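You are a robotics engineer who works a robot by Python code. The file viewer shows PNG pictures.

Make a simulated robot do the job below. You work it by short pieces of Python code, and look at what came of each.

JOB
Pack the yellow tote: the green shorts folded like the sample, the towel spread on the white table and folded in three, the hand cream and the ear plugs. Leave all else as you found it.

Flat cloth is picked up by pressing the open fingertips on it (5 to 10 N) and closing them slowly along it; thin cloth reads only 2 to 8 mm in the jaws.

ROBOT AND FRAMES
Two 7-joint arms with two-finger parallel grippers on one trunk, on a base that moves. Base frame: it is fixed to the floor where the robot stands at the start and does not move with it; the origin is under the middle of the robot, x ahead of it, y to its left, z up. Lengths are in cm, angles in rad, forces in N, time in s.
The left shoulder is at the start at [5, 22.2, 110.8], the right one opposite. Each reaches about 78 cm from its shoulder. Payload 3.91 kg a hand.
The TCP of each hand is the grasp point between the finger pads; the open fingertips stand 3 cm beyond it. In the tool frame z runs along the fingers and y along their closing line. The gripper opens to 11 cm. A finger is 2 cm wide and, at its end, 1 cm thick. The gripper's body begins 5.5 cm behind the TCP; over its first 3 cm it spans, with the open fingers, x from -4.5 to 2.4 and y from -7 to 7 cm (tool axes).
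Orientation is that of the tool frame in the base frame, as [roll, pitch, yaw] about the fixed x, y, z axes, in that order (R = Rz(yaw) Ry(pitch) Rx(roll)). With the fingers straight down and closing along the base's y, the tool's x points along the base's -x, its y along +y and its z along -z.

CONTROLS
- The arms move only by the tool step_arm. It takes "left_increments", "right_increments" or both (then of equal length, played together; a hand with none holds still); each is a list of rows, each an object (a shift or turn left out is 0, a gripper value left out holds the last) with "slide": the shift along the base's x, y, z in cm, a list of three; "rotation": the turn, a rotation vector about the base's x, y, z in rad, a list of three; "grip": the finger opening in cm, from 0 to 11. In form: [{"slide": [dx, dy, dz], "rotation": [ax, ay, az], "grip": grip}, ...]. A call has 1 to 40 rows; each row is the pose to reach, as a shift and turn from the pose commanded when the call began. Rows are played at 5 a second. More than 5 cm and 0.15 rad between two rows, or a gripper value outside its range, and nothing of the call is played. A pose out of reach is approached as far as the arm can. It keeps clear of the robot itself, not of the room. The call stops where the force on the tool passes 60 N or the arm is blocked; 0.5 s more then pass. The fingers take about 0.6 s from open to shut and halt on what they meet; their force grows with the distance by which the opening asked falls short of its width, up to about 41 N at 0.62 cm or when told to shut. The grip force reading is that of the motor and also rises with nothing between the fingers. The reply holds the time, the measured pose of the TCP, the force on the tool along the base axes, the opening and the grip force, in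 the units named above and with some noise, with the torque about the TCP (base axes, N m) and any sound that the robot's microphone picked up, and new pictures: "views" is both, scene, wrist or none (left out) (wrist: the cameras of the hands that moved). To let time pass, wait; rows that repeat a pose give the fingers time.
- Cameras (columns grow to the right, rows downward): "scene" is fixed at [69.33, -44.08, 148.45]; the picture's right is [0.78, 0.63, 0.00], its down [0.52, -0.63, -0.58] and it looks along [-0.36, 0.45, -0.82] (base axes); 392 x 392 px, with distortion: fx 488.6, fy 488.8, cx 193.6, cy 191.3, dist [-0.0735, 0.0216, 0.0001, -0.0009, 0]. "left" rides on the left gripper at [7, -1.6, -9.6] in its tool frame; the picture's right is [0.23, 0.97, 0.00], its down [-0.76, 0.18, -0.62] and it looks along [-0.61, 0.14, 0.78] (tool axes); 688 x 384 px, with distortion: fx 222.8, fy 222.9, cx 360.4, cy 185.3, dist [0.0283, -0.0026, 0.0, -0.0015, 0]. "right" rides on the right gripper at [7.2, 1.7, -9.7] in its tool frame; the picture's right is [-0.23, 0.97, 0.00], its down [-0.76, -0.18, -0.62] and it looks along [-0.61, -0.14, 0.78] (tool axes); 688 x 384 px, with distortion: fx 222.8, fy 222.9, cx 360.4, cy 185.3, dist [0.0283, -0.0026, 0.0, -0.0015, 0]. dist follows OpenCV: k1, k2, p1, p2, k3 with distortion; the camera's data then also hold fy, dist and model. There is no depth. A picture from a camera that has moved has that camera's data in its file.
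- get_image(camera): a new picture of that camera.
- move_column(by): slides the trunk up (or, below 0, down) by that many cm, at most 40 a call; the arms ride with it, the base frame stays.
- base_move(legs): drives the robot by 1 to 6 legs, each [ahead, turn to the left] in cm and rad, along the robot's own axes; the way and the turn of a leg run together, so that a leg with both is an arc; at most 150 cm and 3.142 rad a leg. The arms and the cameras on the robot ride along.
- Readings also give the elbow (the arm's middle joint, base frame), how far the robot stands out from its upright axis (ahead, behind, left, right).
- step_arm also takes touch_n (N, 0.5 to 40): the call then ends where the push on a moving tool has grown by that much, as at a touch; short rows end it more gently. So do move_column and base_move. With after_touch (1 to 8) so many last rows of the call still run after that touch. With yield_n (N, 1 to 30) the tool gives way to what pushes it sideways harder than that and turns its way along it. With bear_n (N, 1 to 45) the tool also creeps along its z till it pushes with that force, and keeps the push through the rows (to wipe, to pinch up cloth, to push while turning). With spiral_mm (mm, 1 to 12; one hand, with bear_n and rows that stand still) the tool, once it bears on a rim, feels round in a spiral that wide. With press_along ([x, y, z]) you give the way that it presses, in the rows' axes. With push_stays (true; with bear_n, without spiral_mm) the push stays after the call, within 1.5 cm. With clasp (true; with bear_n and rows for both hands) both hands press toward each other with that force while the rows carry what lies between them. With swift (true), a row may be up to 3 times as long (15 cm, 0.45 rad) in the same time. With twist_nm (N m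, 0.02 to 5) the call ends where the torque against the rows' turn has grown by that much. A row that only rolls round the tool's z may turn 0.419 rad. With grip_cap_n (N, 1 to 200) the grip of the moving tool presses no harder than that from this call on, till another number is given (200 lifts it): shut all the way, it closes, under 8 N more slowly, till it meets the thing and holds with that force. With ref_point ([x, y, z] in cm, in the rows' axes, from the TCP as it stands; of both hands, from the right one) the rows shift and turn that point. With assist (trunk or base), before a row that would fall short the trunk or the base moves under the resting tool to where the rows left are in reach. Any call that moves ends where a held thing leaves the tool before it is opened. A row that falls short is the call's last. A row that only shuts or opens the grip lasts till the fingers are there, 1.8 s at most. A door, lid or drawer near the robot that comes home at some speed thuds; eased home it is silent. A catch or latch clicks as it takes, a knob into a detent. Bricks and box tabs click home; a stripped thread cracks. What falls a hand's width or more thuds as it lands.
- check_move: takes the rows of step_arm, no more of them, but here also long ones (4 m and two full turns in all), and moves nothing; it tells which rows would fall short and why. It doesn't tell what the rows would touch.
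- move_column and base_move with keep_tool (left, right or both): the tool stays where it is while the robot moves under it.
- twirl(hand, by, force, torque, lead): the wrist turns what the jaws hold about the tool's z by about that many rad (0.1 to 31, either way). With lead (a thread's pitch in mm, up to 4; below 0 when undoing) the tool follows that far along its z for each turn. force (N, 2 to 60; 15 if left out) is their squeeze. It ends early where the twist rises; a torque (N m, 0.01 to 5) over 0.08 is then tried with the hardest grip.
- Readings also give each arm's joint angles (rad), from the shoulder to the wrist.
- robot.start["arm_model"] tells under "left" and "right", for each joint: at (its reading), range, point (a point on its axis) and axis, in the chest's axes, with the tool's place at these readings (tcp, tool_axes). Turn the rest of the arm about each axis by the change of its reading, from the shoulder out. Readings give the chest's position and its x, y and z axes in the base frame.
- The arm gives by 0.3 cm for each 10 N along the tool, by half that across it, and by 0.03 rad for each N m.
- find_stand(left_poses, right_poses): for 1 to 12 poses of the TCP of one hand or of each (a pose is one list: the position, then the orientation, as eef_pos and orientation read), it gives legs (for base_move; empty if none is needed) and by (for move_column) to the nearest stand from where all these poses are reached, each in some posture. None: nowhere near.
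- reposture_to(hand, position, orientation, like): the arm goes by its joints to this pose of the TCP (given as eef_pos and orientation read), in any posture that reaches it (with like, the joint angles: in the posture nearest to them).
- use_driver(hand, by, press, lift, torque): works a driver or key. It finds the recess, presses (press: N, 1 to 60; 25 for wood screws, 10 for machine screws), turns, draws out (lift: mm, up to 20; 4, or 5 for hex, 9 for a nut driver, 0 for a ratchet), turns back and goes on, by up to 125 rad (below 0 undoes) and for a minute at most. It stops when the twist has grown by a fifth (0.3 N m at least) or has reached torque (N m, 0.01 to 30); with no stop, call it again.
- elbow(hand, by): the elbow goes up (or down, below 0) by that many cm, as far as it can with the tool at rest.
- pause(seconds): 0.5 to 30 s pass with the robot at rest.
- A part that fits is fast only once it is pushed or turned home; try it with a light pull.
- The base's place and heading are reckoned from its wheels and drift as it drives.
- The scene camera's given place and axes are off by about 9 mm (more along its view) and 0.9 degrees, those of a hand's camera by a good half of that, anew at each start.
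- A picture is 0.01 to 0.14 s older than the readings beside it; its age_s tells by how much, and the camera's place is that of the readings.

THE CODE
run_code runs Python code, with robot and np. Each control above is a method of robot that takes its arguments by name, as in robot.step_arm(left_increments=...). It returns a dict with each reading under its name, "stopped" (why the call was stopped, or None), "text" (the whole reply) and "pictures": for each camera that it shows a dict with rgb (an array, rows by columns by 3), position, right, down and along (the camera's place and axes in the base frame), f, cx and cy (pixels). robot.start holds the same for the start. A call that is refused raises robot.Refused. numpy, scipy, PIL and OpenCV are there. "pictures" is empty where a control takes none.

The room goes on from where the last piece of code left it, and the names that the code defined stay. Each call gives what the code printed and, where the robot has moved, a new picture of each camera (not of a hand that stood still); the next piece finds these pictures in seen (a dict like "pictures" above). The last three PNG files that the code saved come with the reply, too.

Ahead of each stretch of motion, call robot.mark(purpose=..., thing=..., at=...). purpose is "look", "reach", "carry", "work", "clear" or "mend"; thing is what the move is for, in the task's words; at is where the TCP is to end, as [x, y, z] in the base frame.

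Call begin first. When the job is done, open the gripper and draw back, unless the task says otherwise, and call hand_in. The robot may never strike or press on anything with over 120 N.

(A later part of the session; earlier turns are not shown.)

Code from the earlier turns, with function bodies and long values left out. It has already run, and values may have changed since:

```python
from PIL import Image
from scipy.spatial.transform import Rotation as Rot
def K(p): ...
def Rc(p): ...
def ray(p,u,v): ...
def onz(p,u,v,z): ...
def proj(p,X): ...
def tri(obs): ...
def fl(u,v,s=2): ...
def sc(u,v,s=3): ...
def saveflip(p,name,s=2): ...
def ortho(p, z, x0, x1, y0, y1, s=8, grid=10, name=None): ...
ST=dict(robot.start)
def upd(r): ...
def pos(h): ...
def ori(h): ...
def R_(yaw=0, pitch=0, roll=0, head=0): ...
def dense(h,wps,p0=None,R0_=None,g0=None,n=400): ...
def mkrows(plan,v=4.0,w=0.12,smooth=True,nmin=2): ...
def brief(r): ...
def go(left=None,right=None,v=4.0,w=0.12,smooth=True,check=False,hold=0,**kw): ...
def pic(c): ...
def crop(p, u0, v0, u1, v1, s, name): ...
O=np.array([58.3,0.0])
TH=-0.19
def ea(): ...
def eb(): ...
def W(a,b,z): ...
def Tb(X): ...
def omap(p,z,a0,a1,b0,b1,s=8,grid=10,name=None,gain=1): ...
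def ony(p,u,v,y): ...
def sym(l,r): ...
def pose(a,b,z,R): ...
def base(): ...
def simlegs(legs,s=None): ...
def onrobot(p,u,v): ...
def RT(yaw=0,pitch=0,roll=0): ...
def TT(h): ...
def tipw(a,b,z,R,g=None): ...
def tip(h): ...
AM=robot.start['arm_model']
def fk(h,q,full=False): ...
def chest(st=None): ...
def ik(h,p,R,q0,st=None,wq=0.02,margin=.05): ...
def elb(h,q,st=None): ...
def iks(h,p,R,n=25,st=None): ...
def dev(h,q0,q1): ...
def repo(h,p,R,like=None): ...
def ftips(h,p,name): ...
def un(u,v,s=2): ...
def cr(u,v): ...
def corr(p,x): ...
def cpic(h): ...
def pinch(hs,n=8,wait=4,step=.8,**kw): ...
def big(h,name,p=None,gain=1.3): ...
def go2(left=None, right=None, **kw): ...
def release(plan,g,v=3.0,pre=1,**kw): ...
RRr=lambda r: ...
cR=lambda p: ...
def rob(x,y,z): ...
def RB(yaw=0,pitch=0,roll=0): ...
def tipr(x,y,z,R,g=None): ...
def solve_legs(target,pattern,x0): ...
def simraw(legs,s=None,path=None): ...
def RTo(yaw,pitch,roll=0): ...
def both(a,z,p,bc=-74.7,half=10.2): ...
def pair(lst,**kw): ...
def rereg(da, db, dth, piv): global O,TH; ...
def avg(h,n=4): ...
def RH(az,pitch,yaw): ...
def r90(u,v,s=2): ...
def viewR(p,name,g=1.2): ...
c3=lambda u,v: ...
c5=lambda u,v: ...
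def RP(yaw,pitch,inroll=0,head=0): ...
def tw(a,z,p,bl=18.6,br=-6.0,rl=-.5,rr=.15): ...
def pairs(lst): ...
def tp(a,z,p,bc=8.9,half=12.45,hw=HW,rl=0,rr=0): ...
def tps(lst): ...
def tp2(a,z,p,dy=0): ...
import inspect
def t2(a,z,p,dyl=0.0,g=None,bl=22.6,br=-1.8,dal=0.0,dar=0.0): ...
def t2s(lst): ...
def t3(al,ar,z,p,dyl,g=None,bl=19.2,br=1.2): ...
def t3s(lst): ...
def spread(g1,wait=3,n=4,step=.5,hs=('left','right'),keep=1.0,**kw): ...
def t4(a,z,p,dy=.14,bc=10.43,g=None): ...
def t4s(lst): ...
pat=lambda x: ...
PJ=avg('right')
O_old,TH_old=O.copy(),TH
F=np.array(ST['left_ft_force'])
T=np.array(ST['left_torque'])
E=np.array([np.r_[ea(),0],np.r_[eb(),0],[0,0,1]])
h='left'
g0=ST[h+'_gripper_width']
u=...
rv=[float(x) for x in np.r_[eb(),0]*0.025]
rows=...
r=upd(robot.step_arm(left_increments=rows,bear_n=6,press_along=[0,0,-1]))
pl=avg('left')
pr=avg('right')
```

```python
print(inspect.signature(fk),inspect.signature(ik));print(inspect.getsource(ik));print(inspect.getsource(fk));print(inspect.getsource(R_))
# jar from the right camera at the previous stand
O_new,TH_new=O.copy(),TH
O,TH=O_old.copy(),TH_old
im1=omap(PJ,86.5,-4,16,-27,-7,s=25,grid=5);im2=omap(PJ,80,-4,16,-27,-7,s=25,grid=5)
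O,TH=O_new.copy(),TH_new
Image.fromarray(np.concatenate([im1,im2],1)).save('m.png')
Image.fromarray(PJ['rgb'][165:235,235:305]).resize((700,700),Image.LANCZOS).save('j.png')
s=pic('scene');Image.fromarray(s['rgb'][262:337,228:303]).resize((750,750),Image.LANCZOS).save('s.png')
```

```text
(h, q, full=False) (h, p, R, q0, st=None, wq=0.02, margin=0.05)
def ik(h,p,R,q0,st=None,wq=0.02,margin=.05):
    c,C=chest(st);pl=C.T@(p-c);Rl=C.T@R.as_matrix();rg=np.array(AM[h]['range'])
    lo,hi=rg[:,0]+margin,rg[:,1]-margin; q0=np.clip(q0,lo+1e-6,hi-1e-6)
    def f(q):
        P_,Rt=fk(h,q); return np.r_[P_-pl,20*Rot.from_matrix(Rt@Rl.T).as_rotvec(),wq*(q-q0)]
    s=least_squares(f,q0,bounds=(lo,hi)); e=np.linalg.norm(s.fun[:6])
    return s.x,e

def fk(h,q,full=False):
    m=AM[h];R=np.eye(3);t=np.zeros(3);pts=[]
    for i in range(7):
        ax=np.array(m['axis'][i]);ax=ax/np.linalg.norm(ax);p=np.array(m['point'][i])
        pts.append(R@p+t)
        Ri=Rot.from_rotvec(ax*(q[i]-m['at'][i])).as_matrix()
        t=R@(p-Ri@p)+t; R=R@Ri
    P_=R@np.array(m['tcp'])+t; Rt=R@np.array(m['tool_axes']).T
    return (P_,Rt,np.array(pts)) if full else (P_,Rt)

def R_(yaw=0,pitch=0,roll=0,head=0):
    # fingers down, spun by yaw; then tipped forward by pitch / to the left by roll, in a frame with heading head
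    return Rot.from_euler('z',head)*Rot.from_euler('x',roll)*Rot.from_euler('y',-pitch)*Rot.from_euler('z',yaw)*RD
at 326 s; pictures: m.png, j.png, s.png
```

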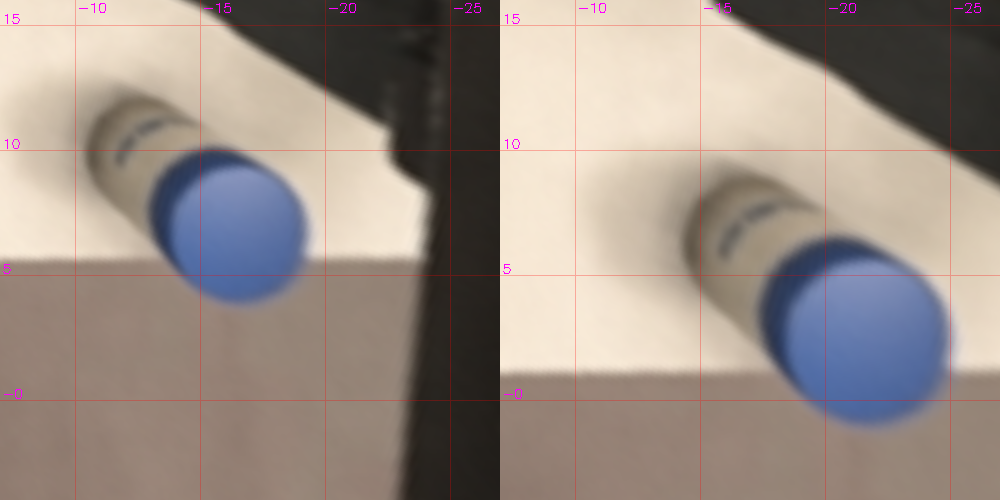

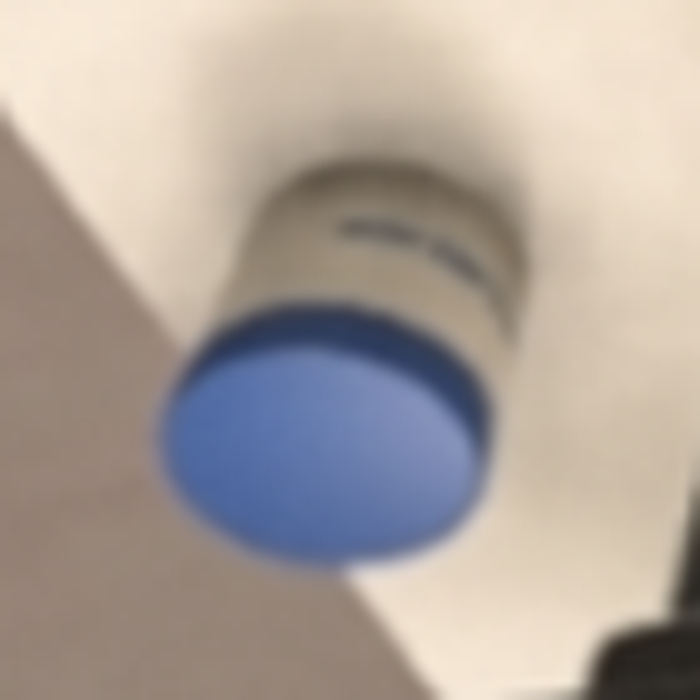

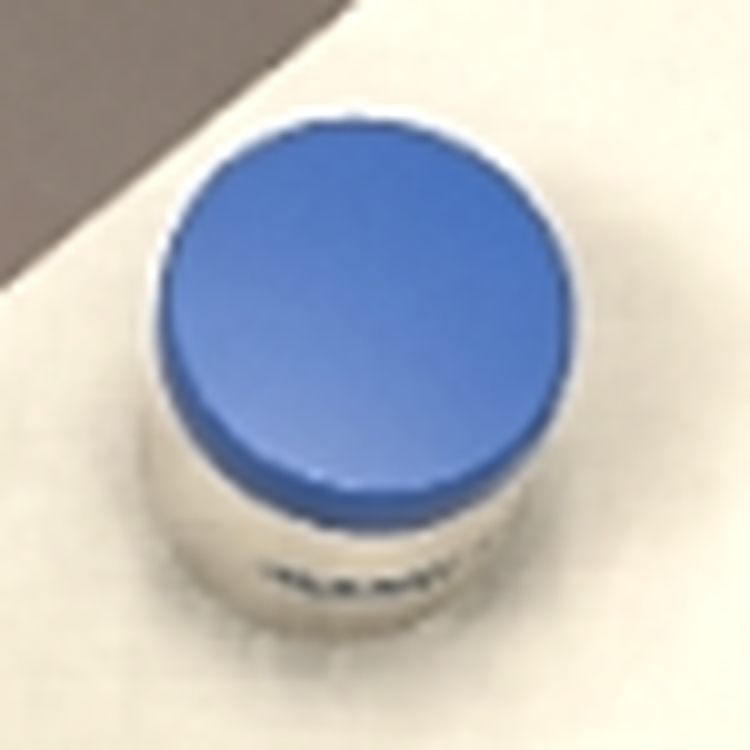

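```python
q0=np.array(ST['left_joint angles']);rg=np.array(AM['left']['range'])
def marg(q): return np.min(np.minimum(q-rg[:,0],rg[:,1]-q))
def Eb(q,h='left',st=None):
    c,C=chest(st);P_,Rt,pts=fk(h,q,True);return Tb(c+C@pts[3]),Tb(c+C@pts[5])
for b in (-62,-66,-70):
  for p in (-.3,-.2,-.1,0):
    qq=q0.copy();qq[6]=1.4
    q,e=ik('left',W(8.4,b,84.5),RH(0,p,np.pi),qq)
    print('place',b,p,round(e,2),np.round(q,2),round(marg(q),2),*Eb(q))
for az in (0,.5,1.0):
  for p in (-.3,-.2,-.1,0):
    qq=q0.copy();qq[6]=1.4
    q,e=ik('left',W(6.3,-17.1,84),RH(az,p,np.pi),qq)
    print('pick',az,p,round(e,2),np.round(q,2),round(marg(q),2),*Eb(q))
```

```text
place -62 -0.3 0.0 [ 1.01  0.66 -1.34  2.29 -1.67  1.76  1.6 ] 0.22 [ 11.32 -33.62  98.06] [ 14.02 -62.   102.65]
place -62 -0.2 0.0 [ 1.02  0.67 -1.35  2.36 -1.77  1.76  1.64] 0.15 [ 11.31 -33.58  98.1 ] [ 12.18 -62.   103.12]
place -62 -0.1 0.0 [ 1.01  0.66 -1.37  2.42 -1.88  1.78  1.69] 0.09 [ 11.31 -33.65  97.98] [ 10.3 -62.  103.4]
place -62 0 0.35 [ 0.96  0.64 -1.35  2.46 -2.    1.84  1.71] 0.05 [ 10.95 -34.26  96.67] [  8.81 -62.25 103.42]
place -66 -0.3 0.0 [ 1.02  0.51 -1.35  2.22 -1.69  1.78  1.68] 0.23 [ 13.37 -37.7   96.93] [ 14.02 -66.   102.65]
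place -66 -0.2 0.0 [ 1.02  0.5  -1.37  2.28 -1.78  1.79  1.73] 0.22 [ 13.45 -37.82  96.96] [ 12.18 -66.   103.12]
place -66 -0.1 0.0 [ 1.02  0.49 -1.39  2.34 -1.89  1.81  1.77] 0.17 [ 13.51 -38.06  96.84] [ 10.3 -66.  103.4]
place -66 0 0.0 [ 1.02  0.48 -1.42  2.4  -2.    1.84  1.82] 0.12 [ 13.55 -38.44  96.58] [  8.41 -66.   103.5 ]
place -70 -0.3 0.0 [ 1.02  0.36 -1.37  2.13 -1.71  1.79  1.73] 0.22 [ 14.78 -41.87  96.19] [ 14.02 -69.99 102.65]
place -70 -0.2 0.0 [ 1.03  0.35 -1.39  2.19 -1.8   1.8   1.78] 0.2 [ 14.89 -42.08  96.25] [ 12.18 -69.99 103.12]
place -70 -0.1 0.0 [ 1.03  0.34 -1.41  2.24 -1.9   1.83  1.83] 0.18 [ 14.96 -42.43  96.17] [ 10.3  -69.99 103.4 ]
place -70 0 0.0 [ 1.03  0.32 -1.44  2.29 -2.    1.86  1.87] 0.14 [ 14.99 -42.91  95.97] [  8.41 -69.99 103.5 ]
pick 0 -0.3 0.0 [ 1.13  1.81 -1.52  1.75 -1.55  1.48 -0.07] 0.53 [-14.53 -21.05 113.02] [ 11.92 -17.09 102.15]
pick 0 -0.2 0.0 [ 1.16  1.88 -1.55  1.79 -1.55  1.38 -0.08] 0.63 [-16.31 -21.43 113.49] [ 10.08 -17.09 102.62]
pick 0 -0.1 0.0 [ 1.2   1.94 -1.6   1.84 -1.55  1.28 -0.1 ] 0.63 [-18.1  -21.91 113.79] [  8.2  -17.09 102.91]
pick 0 0 0.0 [ 1.24  2.   -1.64  1.88 -1.55  1.18 -0.13] 0.57 [-19.87 -22.5  113.91] [  6.31 -17.09 103.  ]
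pick 0.5 -0.3 0.0 [ 1.17  1.82 -1.56  1.65 -1.41  1.47  0.3 ] 0.53 [-14.77 -21.07 112.78] [ 11.23 -14.4  102.15]
pick 0.5 -0.2 0.0 [ 1.2   1.88 -1.59  1.73 -1.45  1.38  0.32] 0.63 [-16.52 -21.45 113.22] [  9.62 -15.28 102.62]
pick 0.5 -0.1 0.0 [ 1.23  1.94 -1.61  1.81 -1.5   1.28  0.35] 0.63 [-18.23 -21.93 113.59] [  7.97 -16.18 102.91]
pick 0.5 0 0.0 [ 1.24  2.   -1.64  1.88 -1.55  1.18  0.37] 0.57 [-19.87 -22.5  113.93] [  6.3  -17.09 103.  ]
pick 1.0 -0.3 0.0 [ 1.22  1.86 -1.62  1.61 -1.28  1.42  0.68] 0.59 [-15.98 -21.3  112.78] [  9.33 -12.37 102.15]
pick 1.0 -0.2 0.0 [ 1.24  1.91 -1.63  1.7  -1.36  1.34  0.74] 0.66 [-17.41 -21.66 113.14] [  8.34 -13.92 102.62]
pick 1.0 -0.1 0.0 [ 1.25  1.96 -1.63  1.79 -1.45  1.26  0.8 ] 0.61 [-18.71 -22.07 113.52] [  7.32 -15.5  102.91]
pick 1.0 0 0.0 [ 1.24  2.   -1.64  1.88 -1.55  1.18  0.87] 0.57 [-19.86 -22.5  113.96] [  6.3  -17.09 103.  ]
at 326 s; pictures: none, as the robot has not moved
```

```python
RJ=RH(.5,-.25,np.pi);zj=RJ.apply([0,0,1]);J=W(6.3,-17.1,84.0)
Rl0=ori('left');Rr0=ori('right')
def sl(R0,R1,f): return Rot.from_rotvec((R1*R0.inv()).as_rotvec()*f)*R0
L=[(pos('left')+[0,0,4],Rl0,10),(W(19,-61.5,97),sl(Rl0,RJ,.12),9.5),(W(15,-42,99.5),sl(Rl0,RJ,.55),9),(J-10*zj,RJ,9)]
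R=[(pos('right')+[0,0,4],Rr0,7),(W(19.5,-84,97),Rr0,7),(W(22,-89,105),Rr0,7),(W(23,-92,108),Rr0,7)]
r=go(L,R,v=4.2,check=True)
if 'every row' in r['text']:
    robot.mark(purpose='reach',thing='hand cream',at=[float(x) for x in J])
    r=go(L,R,v=4.2)
    pl=avg('left');big('left','l.png',pl,1.1)
    Image.fromarray(np.concatenate([omap(pl,85.9,-4,16,-27,-7,s=25,grid=5),omap(pl,80,-4,16,-27,-7,s=25,grid=5)],1)).save('m.png')
```

```text
16 rows; every row is in reach
t 329.6 stop=None
 left p[55.39, -16.31, 93.53] o[-3.138, 0.251, 0.349] F[-2.3, -0.7, 1.2] w9.05 gf0.0
 right p[57.84, -93.74, 107.88] o[3.133, 0.0, 1.415] F[-0.8, 0.6, -1.5] w6.99 gf0.0
  | left joints allow a turn about the tool's z of: [3.316, -2.618]
  | right joints allow a turn about the tool's z of: [3.84, -2.618]
  | stops so far: 1
at 330 s; pictures: scene, right, left, l.png, m.png
```

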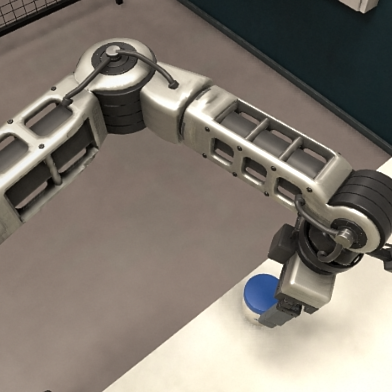

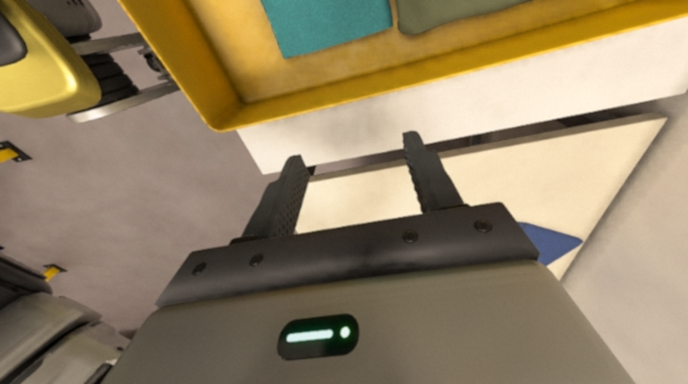

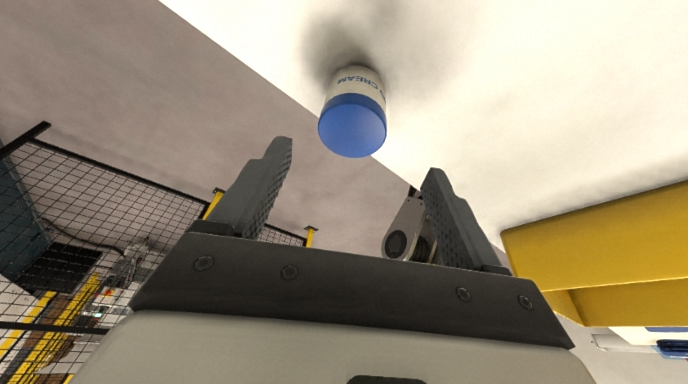

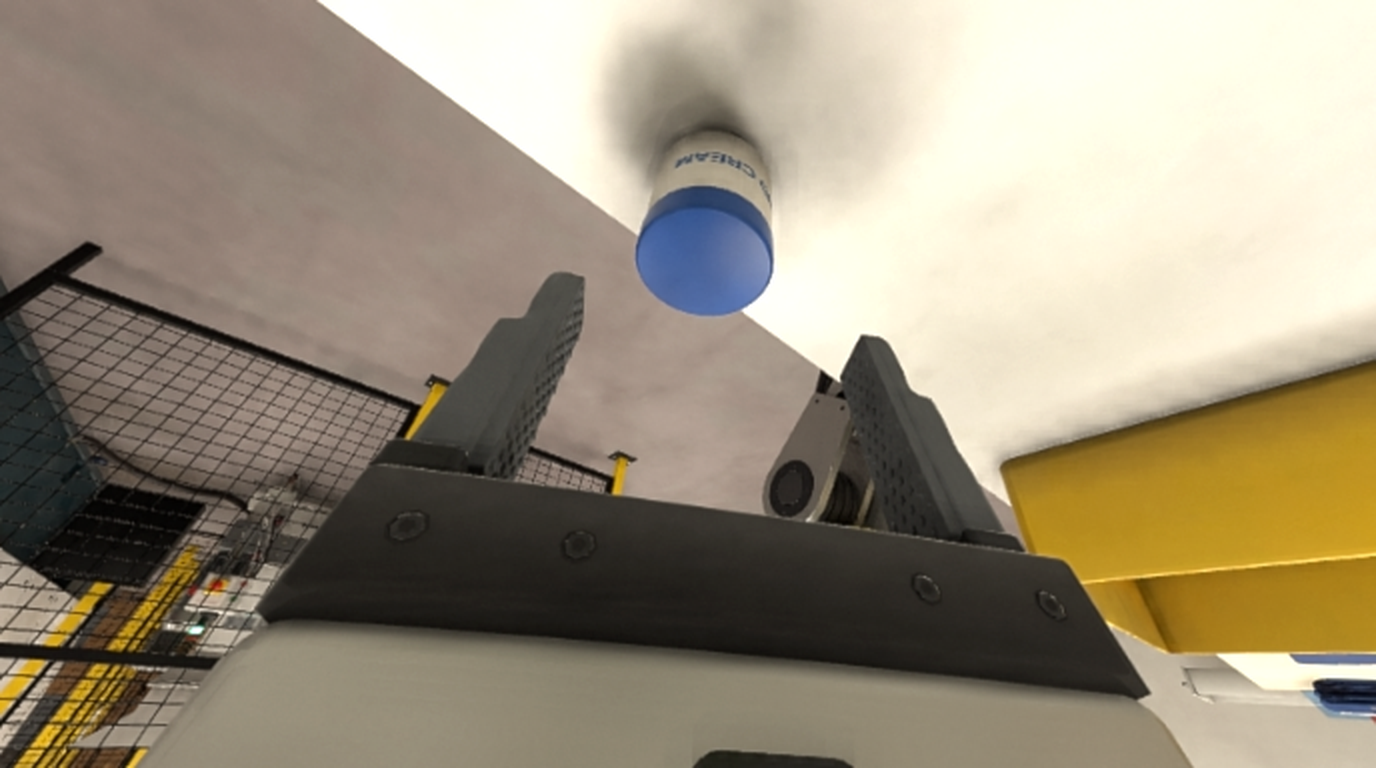

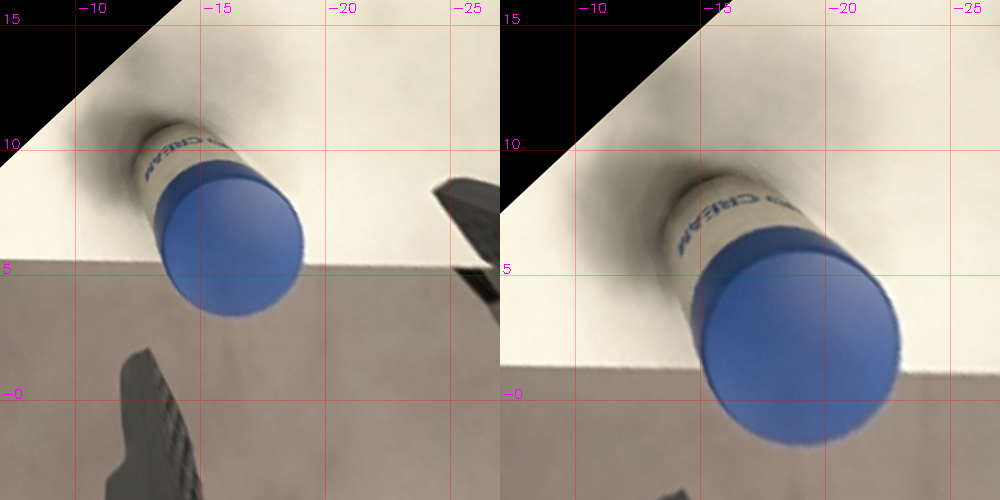

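```python
J=W(6.2,-16.3,84.0)
robot.mark(purpose='reach',thing='hand cream',at=[float(x) for x in J])
r=go([(J-4*zj,RJ,8.6),(J,RJ,8.0)],v=2.6)
r=upd(robot.step_arm(left_increments=[{'slide':[0,0,0],'grip':0.0}],grip_cap_n=22));brief(r)
pl=avg('left');big('left','l.png',pl,1.1)
RPl=RH(0,-.25,np.pi);zp=RPl.apply([0,0,1]);PJ_=W(8.3,-65,84.6)
Lc=[(J+[0,0,5],RJ),(W(10,-24,96.5),sl(RJ,RPl,.15)),(W(12,-45,98.5),sl(RJ,RPl,.6)),(W(9.8,-63.5,96.5),RPl),(W(8.8,-65,91),RPl)]
go2(Lc+[(PJ_,RPl)],v=3.5,check=True)
```

```text
t 331.2 stop=None
 left p[53.09, -16.42, 83.98] o[3.142, 0.251, 0.339] F[-1.9, 0.7, 1.2] w8.03 gf0.1
 right p[57.84, -93.73, 107.87] o[3.135, 0.0, 1.415] F[-0.1, 0.4, -0.2] w6.99 gf0.1
  | left joints allow a turn about the tool's z of: [3.142, -2.618]
  | stops so far: 1
t 332.6 stop=None
 left p[53.08, -16.39, 84.0] o[3.142, 0.251, 0.339] F[-2.4, 1.5, 0.8] w5.66 gf19.2
 right p[57.83, -93.73, 107.87] o[3.135, 0.0, 1.415] F[-0.3, 0.3, 0.2] w6.99 gf0.1
  | left joints allow a turn about the tool's z of: [3.142, -2.618]
  | stops so far: 1
21 rows; every row is in reach
at 333 s; pictures: scene, left, l.png
```

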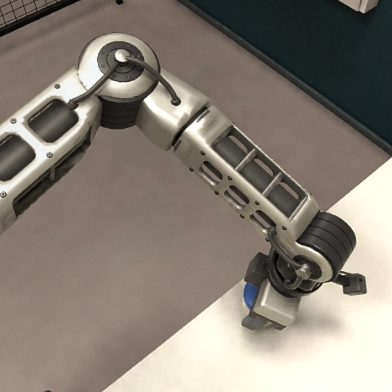

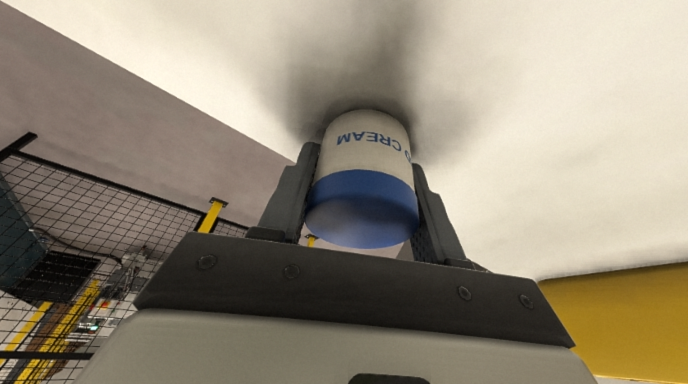

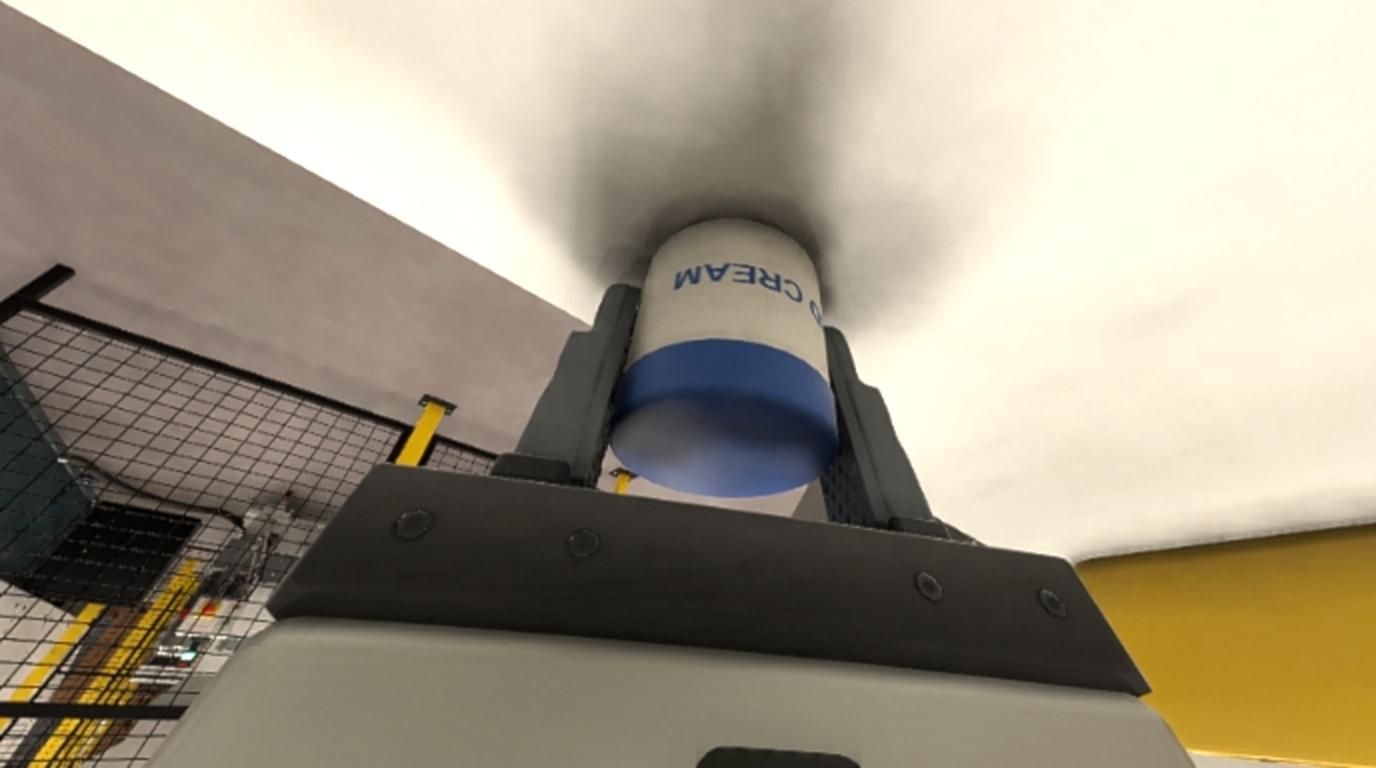

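```python
robot.mark(purpose='carry',thing='hand cream',at=[float(x) for x in PJ_])
Lc=[(J+[0,0,5],RJ),(W(10,-24,96.5),sl(RJ,RPl,.15)),(W(12,-45,98.5),sl(RJ,RPl,.6)),(W(9.8,-63.5,96.5),RPl),(W(8.7,-65,88.5),RPl)]
r=go2(Lc,v=3.6)
pl=avg('left');big('left','l.png',pl,1.2)
omap(pl,80.4,-2,25,-85,-50,s=22,grid=5,name='m.png');print(Tb(pos('left')))
```

```text
t 337.0 stop=None
 left p[47.93, -64.79, 88.47] o[3.14, 0.244, -0.159] F[-0.7, 1.2, 0.9] w5.66 gf19.1
 right p[57.83, -93.73, 107.87] o[3.135, 0.0, 1.417] F[-0.1, 0.1, -0.5] w6.99 gf0.1
  | left joints allow a turn about the tool's z of: [4.712, -1.222]
  | stops so far: 1
tips [  7.97 -64.96  85.56] [ 23.02 -91.99 104.87]
[  8.69 -64.95  88.47]
at 337 s; pictures: scene, left, l.png, m.png
```

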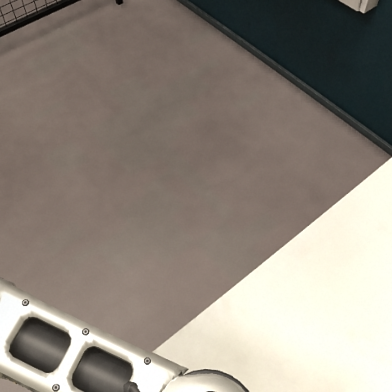

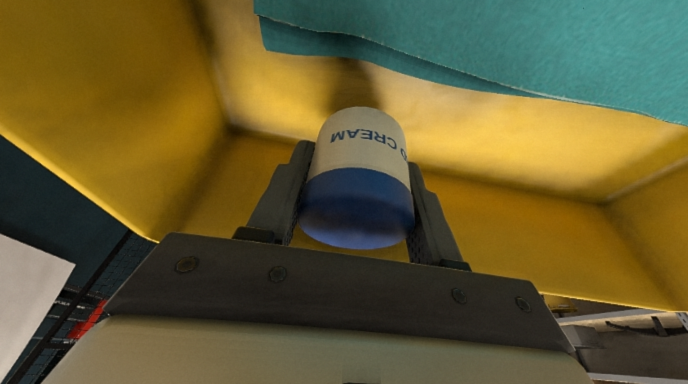

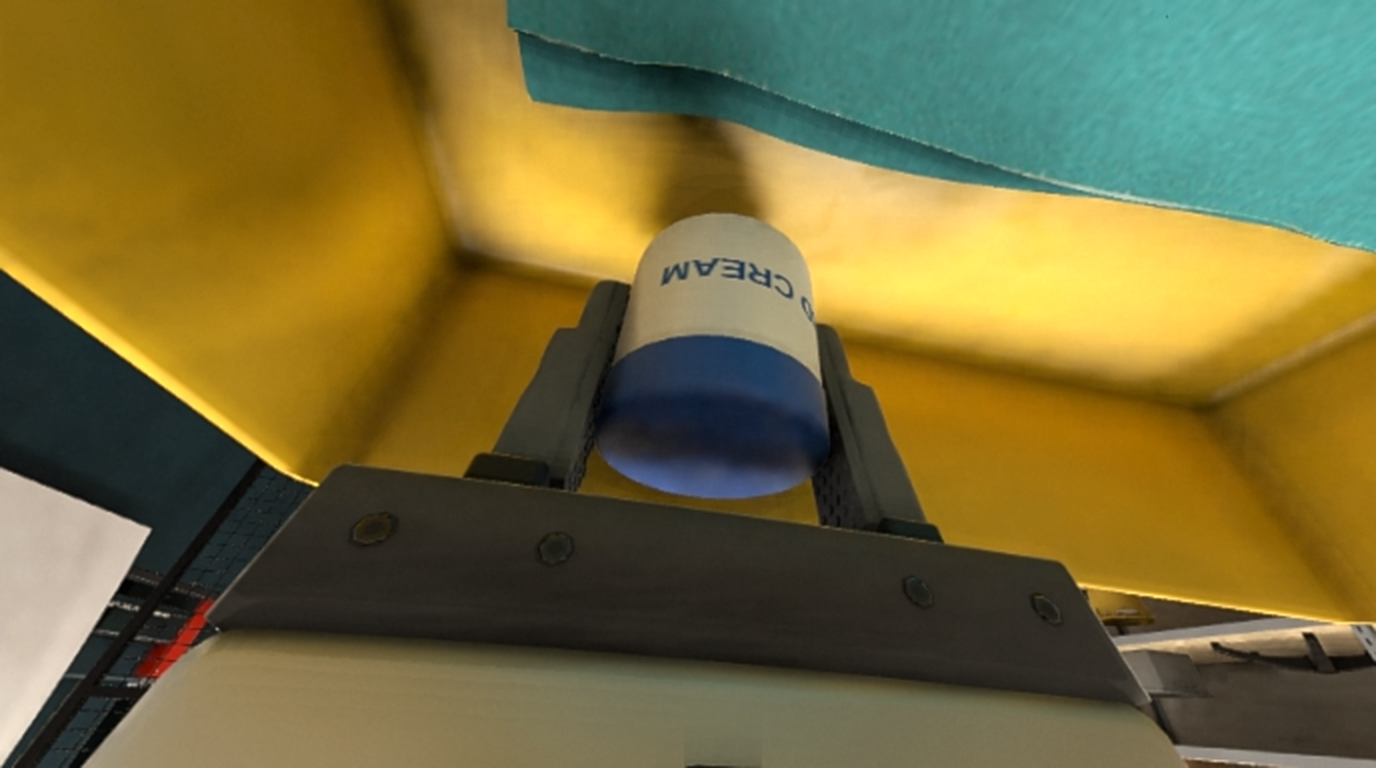

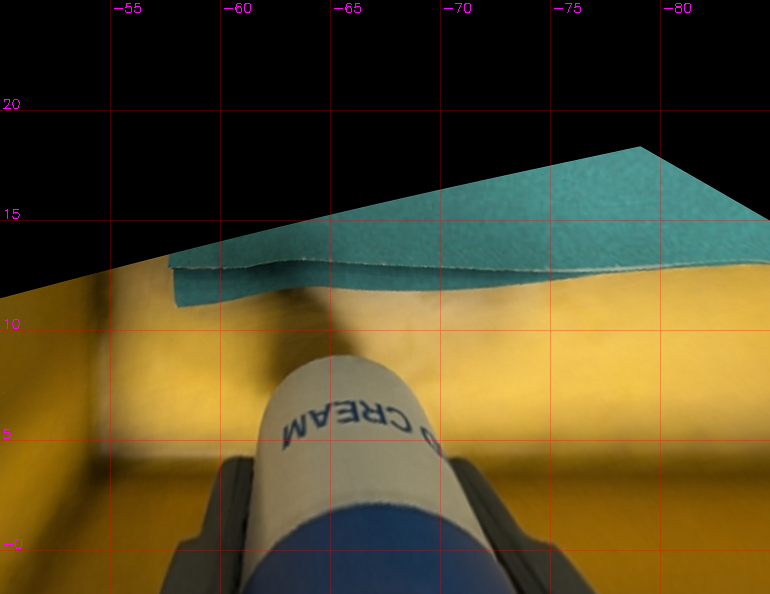

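```python
PJ_=W(8.15,-65,84.2)
robot.mark(purpose='carry',thing='hand cream',at=[float(x) for x in PJ_])
r=go2([(W(8.2,-65,85.6),RPl),(PJ_,RPl)],v=.9,touch_n=6)
print(Tb(pos('left')),r['left_torque'])
pl=avg('left');big('left','l.png',pl,1.4)
```

```text
t 339.5 stop=stopped in row 6 (left hand): the force on the tool changed by as much as was asked; the commanded pose now lies on the row's line, as far along as the tool got
 left p[47.41, -64.81, 84.5] o[-3.138, 0.251, -0.157] F[0.1, -0.4, 0.5] w5.66 gf18.7
 right p[57.82, -93.73, 107.86] o[3.135, 0.0, 1.416] F[-0.1, 0.1, 0.0] w6.99 gf0.0
  | left joints allow a turn about the tool's z of: [4.712, -1.222]
  | stops so far: 1
  | stopped in row 6 (left hand): the force on the tool changed by as much as was asked; the commanded pose now lies on the row's line, as far along as the tool got
tips [  7.44 -65.04  81.59] [ 23.01 -91.99 104.86]
[  8.18 -65.06  84.5 ] [-0.08, -0.15, 0.05]
at 340 s; pictures: scene, left, l.png
```

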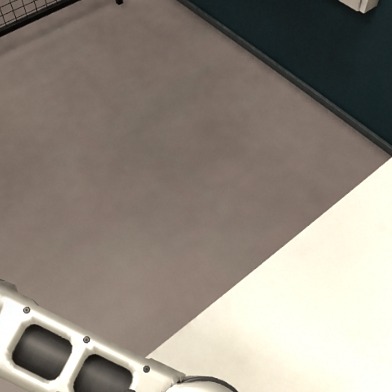

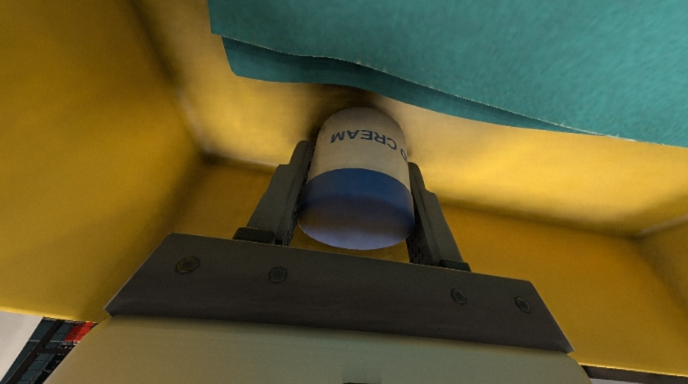

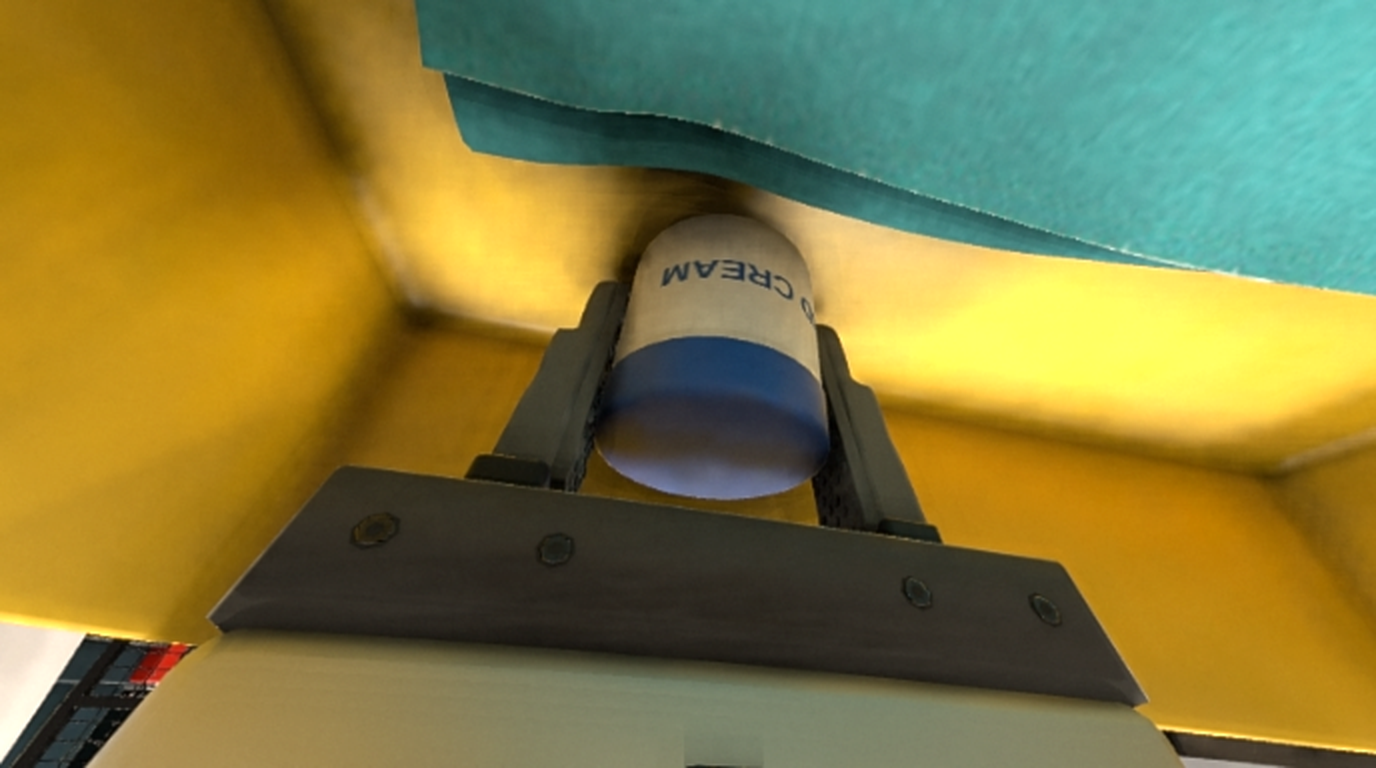

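```python
for p in (.75,.85,.95):
    RE=RH(0,p,np.pi);ze=RE.apply([0,0,1]);E_=W(59,-43,83.3)
    Lr=[(pos('left')-5*zp,RPl,8),(W(13,-63.5,97),RH(0,-.15,np.pi),8.5),(W(26,-54,99.5),RH(0,.25,np.pi),9.5),(W(42,-44,95.5),RH(0,p*.8,np.pi),10.5),(E_-9*ze,RE,11)]
    rest=[(E_,RE,11),(E_+[-2,0,7],RE),(W(53,-47,97),RE),(W(52,-62,96),RE),(W(54.7,-63.5,83.9),RE)]
    print(p);go(Lr+rest,v=4.8,w=.14,check=True)
    q=np.array(ST['left_joint angles'])
    for w_ in Lr+rest:
        q,e=ik('left',w_[0],w_[1],q);print('  ',round(e,2),np.round(q,2),*Eb(q))
```

```text
0.75
32 rows; every row is in reach
   0.0 [ 1.36  0.56 -1.48  2.28 -1.47  1.63  1.72] [ 15.95 -36.35 105.18] [ 14.13 -65.05 107.75]
   0.0 [ 1.53  0.6  -1.33  2.23 -1.3   1.75  1.67] [ 15.84 -35.21 110.  ] [ 15.85 -63.49 115.79]
   0.0 [ 1.6   0.91 -1.33  2.12 -1.65  1.7   1.19] [ 10.05 -28.2  111.47] [ 21.31 -53.99 117.91]
   0.0 [ 1.47  0.99 -1.42  1.7  -2.02  1.2   0.77] [  8.24 -26.72 109.  ] [ 31.28 -43.99 111.19]
   0.0 [ 1.37  0.73 -1.45  1.19 -2.12  0.85  0.63] [ 13.28 -32.08 105.96] [ 39.92 -42.99 103.79]
   0.0 [ 1.29  0.35 -1.34  0.47 -1.93  0.65  0.17] [ 17.75 -41.95 102.84] [ 46.05 -42.99  97.21]
   0.0 [ 1.37  0.56 -1.37  0.88 -2.05  0.83  0.42] [ 16.07 -36.42 105.61] [ 44.08 -43.31 104.21]
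   0.0 [ 1.46  0.67 -1.37  1.24 -2.13  1.05  0.65] [ 14.66 -33.52 108.21] [ 40.05 -46.99 110.91]
   0.0 [ 1.47  0.36 -1.42  1.22 -2.29  1.17  0.95] [ 18.6  -41.71 107.93] [ 39.05 -61.99 109.91]
   0.0 [ 1.3   0.19 -1.49  0.88 -2.39  0.89  0.95] [ 18.71 -46.75 102.55] [ 41.75 -63.49  97.81]
0.85
32 rows; every row is in reach
   0.0 [ 1.36  0.56 -1.48  2.28 -1.47  1.63  1.72] [ 15.95 -36.35 105.18] [ 14.13 -65.05 107.75]
   0.0 [ 1.53  0.6  -1.33  2.23 -1.3   1.75  1.67] [ 15.84 -35.21 110.  ] [ 15.85 -63.49 115.79]
   0.0 [ 1.6   0.91 -1.33  2.12 -1.65  1.7   1.19] [ 10.05 -28.2  111.47] [ 21.31 -53.99 117.91]
   0.0 [ 1.45  1.02 -1.42  1.76 -2.11  1.14  0.83] [  7.42 -26.14 108.71] [ 30.06 -43.99 110.28]
   0.0 [ 1.32  0.79 -1.46  1.29 -2.28  0.76  0.78] [ 12.02 -30.8  105.17] [ 37.97 -42.99 101.79]
   0.0 [ 1.26  0.43 -1.39  0.63 -2.05  0.54  0.36] [ 16.75 -39.69 102.15] [ 44.73 -42.99  95.85]
   0.0 [ 1.35  0.61 -1.39  0.98 -2.16  0.73  0.55] [ 15.18 -35.05 105.07] [ 42.75 -43.31 102.85]
   0.0 [ 1.44  0.71 -1.38  1.32 -2.24  0.96  0.75] [ 13.84 -32.48 107.62] [ 38.73 -46.99 109.55]
   0.0 [ 1.44  0.4  -1.42  1.3  -2.42  1.13  1.04] [ 18.2  -40.78 107.07] [ 37.73 -61.99 108.55]
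   0.0 [ 1.26  0.23 -1.5   0.96 -2.56  0.86  1.08] [ 18.3  -45.7  101.69] [ 40.43 -63.49  96.45]
0.95
32 rows; every row is in reach
   0.0 [ 1.36  0.56 -1.48  2.28 -1.47  1.63  1.72] [ 15.95 -36.35 105.18] [ 14.13 -65.05 107.75]
   0.0 [ 1.53  0.6  -1.33  2.23 -1.3   1.75  1.67] [ 15.84 -35.21 110.  ] [ 15.85 -63.49 115.79]
   0.0 [ 1.6   0.91 -1.33  2.12 -1.65  1.7   1.19] [ 10.05 -28.2  111.47] [ 21.31 -53.99 117.91]
   0.0 [ 1.43  1.05 -1.43  1.81 -2.2   1.08  0.9 ] [  6.65 -25.63 108.38] [ 28.91 -43.99 109.28]
   0.0 [ 1.26  0.83 -1.45  1.37 -2.48  0.69  0.94] [ 10.89 -29.91 104.08] [ 36.23 -42.99  99.59]
   0.0 [ 1.24  0.48 -1.45  0.72 -2.21  0.43  0.58] [ 16.03 -38.33 101.74] [ 43.55 -42.99  94.36]
   0.0 [ 1.33  0.65 -1.43  1.05 -2.3   0.63  0.71] [ 14.43 -34.03 104.68] [ 41.57 -43.31 101.36]
   0.0 [ 1.41  0.75 -1.4   1.39 -2.36  0.88  0.86] [ 13.12 -31.63 107.17] [ 37.55 -46.99 108.06]
   0.0 [ 1.41  0.42 -1.44  1.37 -2.56  1.09  1.13] [ 17.83 -40.03 106.28] [ 36.55 -61.99 107.06]
   0.0 [ 1.23  0.25 -1.5   1.02 -2.73  0.83  1.22] [ 17.89 -44.98 100.84] [ 39.25 -63.49  94.96]
at 340 s; pictures: scene
```

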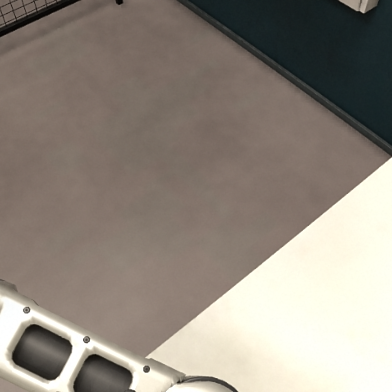

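```python
p=.8;RE=RH(0,p,np.pi);ze=RE.apply([0,0,1]);E_=W(59,-43,83.3)
robot.mark(purpose='clear',thing='hand cream',at=[float(x) for x in pos('left')-7*zp])
r=release({'left':[(pos('left')-4*zp,RPl,8),(pos('left')-8*zp,RPl,8)]},8.0,v=3.2,pre=2)
pj2=avg('left');big('left','j.png',pj2,1.3)
Lr=[(W(14,-63,97),RH(0,-.12,np.pi),8.5),(W(27,-54,99.5),RH(0,.25,np.pi),9.5),(W(42,-44,96),RH(0,p*.8,np.pi),10.5),(E_-10*ze,RE,11)]
robot.mark(purpose='reach',thing='ear plugs',at=[float(x) for x in E_])
r=go(Lr,v=4.2,w=.12)
pl=avg('left');big('left','l.png',pl,1.0)
Image.fromarray(np.concatenate([omap(pl,83.4,48,72,-56,-32,s=25,grid=2),omap(pl,80,48,72,-56,-32,s=25,grid=2)],1)).save('m.png')
```

```text
t 341.4 stop=None
 left p[49.32, -65.1, 92.29] o[-3.138, 0.251, -0.159] F[-1.9, 0.5, -4.0] w7.96 gf0.0
 right p[57.83, -93.73, 107.87] o[3.135, 0.0, 1.416] F[0.2, -0.1, -0.7] w6.99 gf0.0
  | left joints allow a turn about the tool's z of: [4.712, -2.269]
  | stops so far: 1
t 344.8 stop=None
 left p[94.0, -49.83, 90.22] o[3.131, -0.799, -0.15] F[-1.3, -0.2, -1.8] w10.75 gf0.0
 right p[57.83, -93.73, 107.86] o[3.135, 0.0, 1.416] F[-1.6, 0.0, 0.2] w6.99 gf0.1
  | left joints allow a turn about the tool's z of: [4.014, -2.967]
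  | stops so far: 1
at 345 s; pictures: scene, left, j.png, l.png, m.png
```

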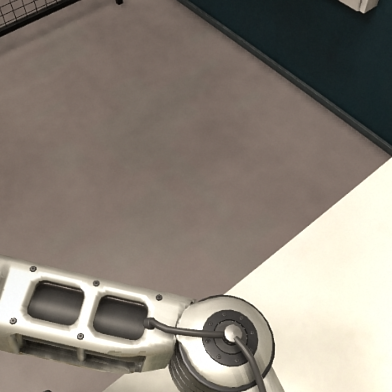

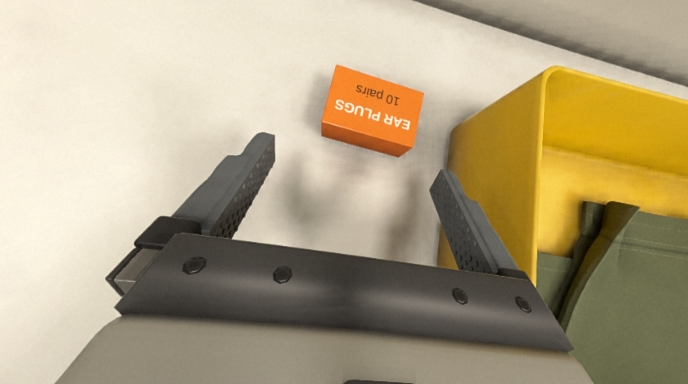

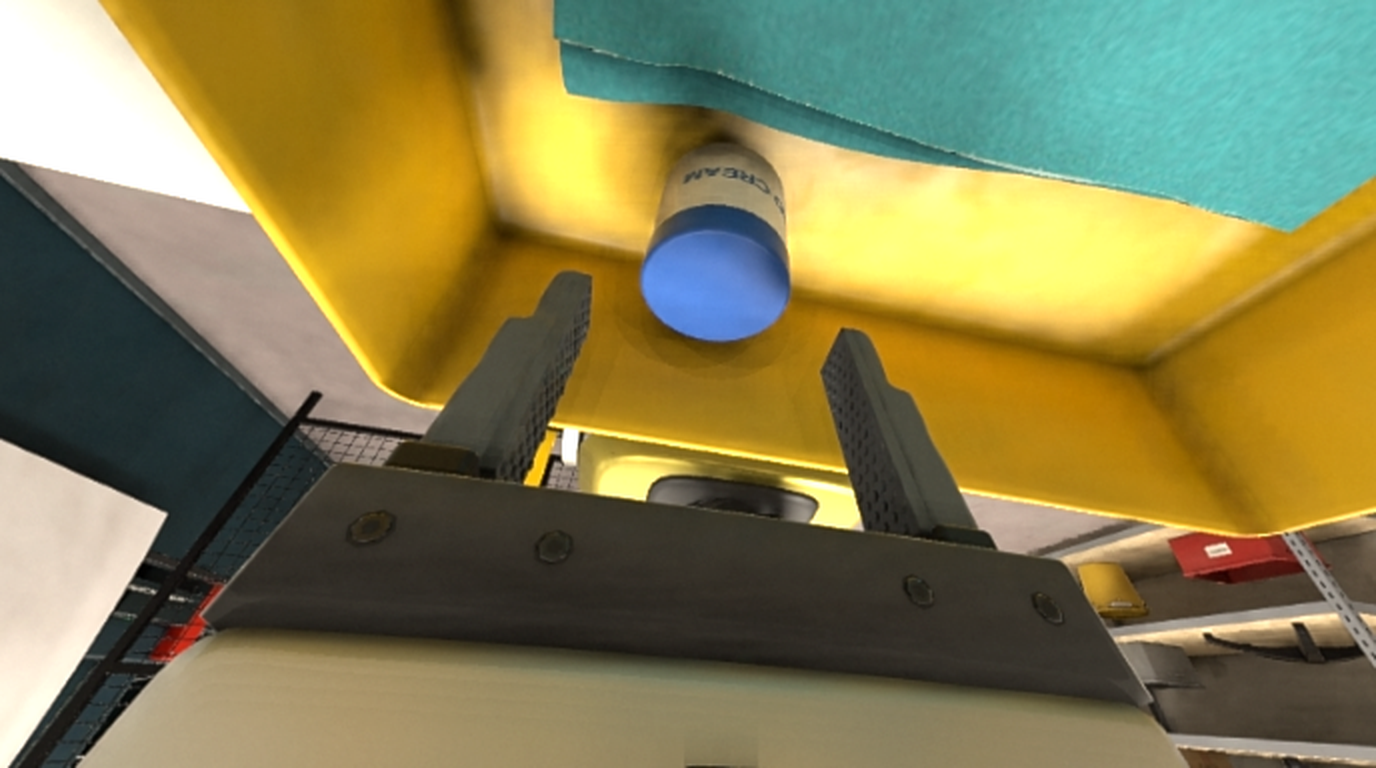

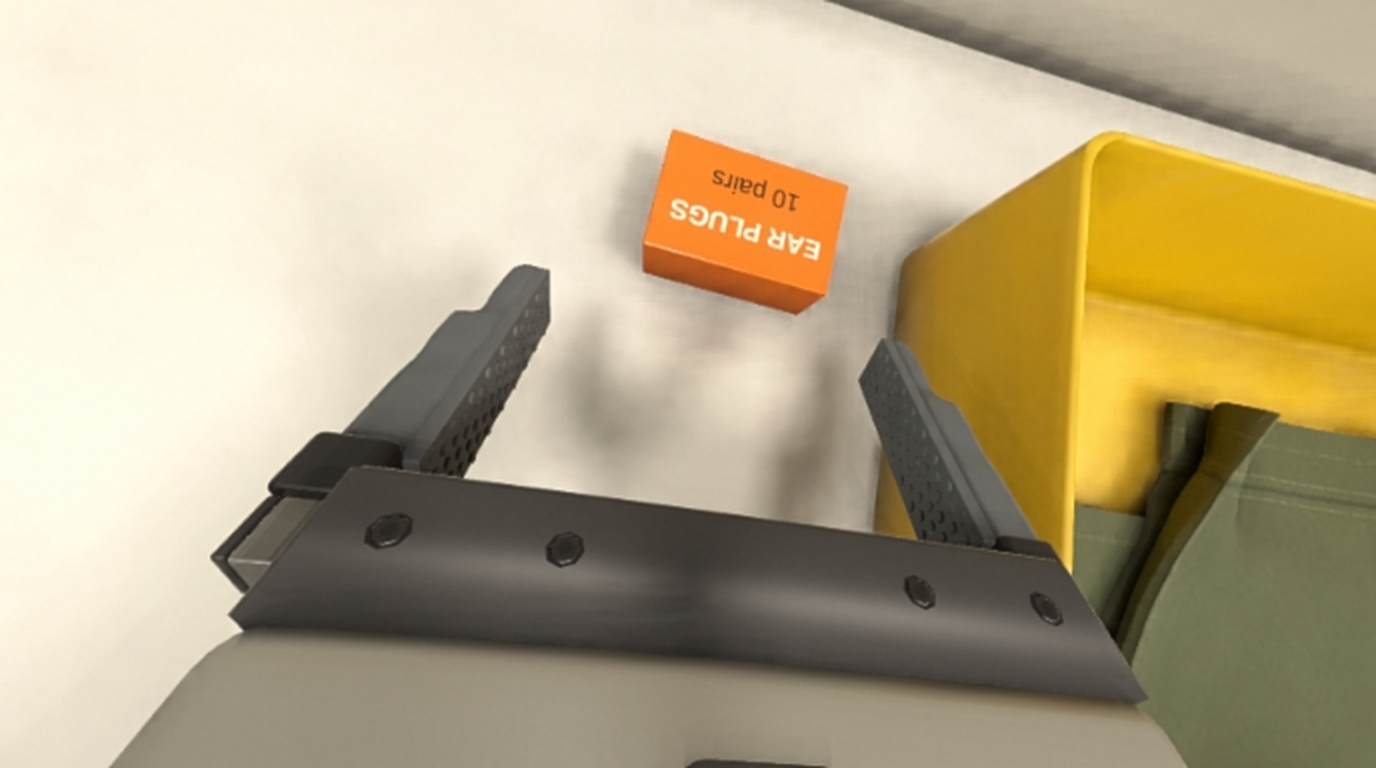

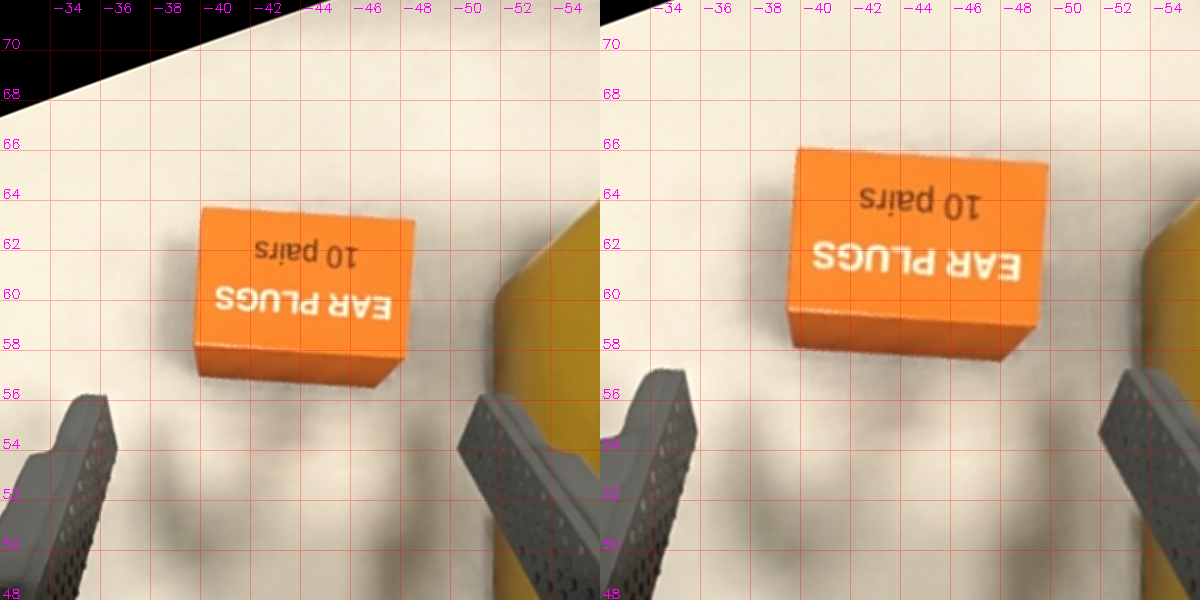

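```python
RE=RH(-.057,.8,np.pi);ze=RE.apply([0,0,1]);E_=W(59.4,-44.0,83.3)
Lr=[(E_-4.5*ze,RE,10.75),(E_,RE,10.75)]
r=go(Lr,v=2.4,check=True)
if 'every row' in r['text']:
    robot.mark(purpose='reach',thing='ear plugs',at=[float(x) for x in E_])
    r=go(Lr,v=2.4)
    print(Tb(pos('left')))
    pl=avg('left');big('left','l0.png',pl,1.0)
    if r['stopped'] is None and np.linalg.norm(pos('left')-E_)<.6:
        r=upd(robot.step_arm(left_increments=[{'slide':[0,0,0],'grip':0.0}],grip_cap_n=14));brief(r)
        pl=avg('left');big('left','l.png',pl,1.0)
```

```text
6 rows; every row is in reach
t 346.3 stop=None
 left p[101.31, -51.99, 83.24] o[3.142, -0.798, -0.215] F[-1.8, -2.6, -0.8] w10.75 gf0.0
 right p[57.83, -93.73, 107.87] o[3.133, 0.0, 1.417] F[-1.0, 0.4, 0.3] w6.99 gf0.1
  | left joints allow a turn about the tool's z of: [3.142, -2.967]
  | stops so far: 1
[ 59.41 -43.97  83.24]
t 348.6 stop=None
 left p[101.26, -52.07, 83.27] o[3.142, -0.799, -0.216] F[-2.2, -1.2, -1.5] w8.35 gf11.7
 right p[57.83, -93.73, 107.87] o[3.135, 0.0, 1.415] F[-1.0, 0.6, -0.2] w6.99 gf0.1
  | left joints allow a turn about the tool's z of: [3.142, -2.967]
  | stops so far: 1
at 349 s; pictures: scene, left, l0.png, l.png
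```

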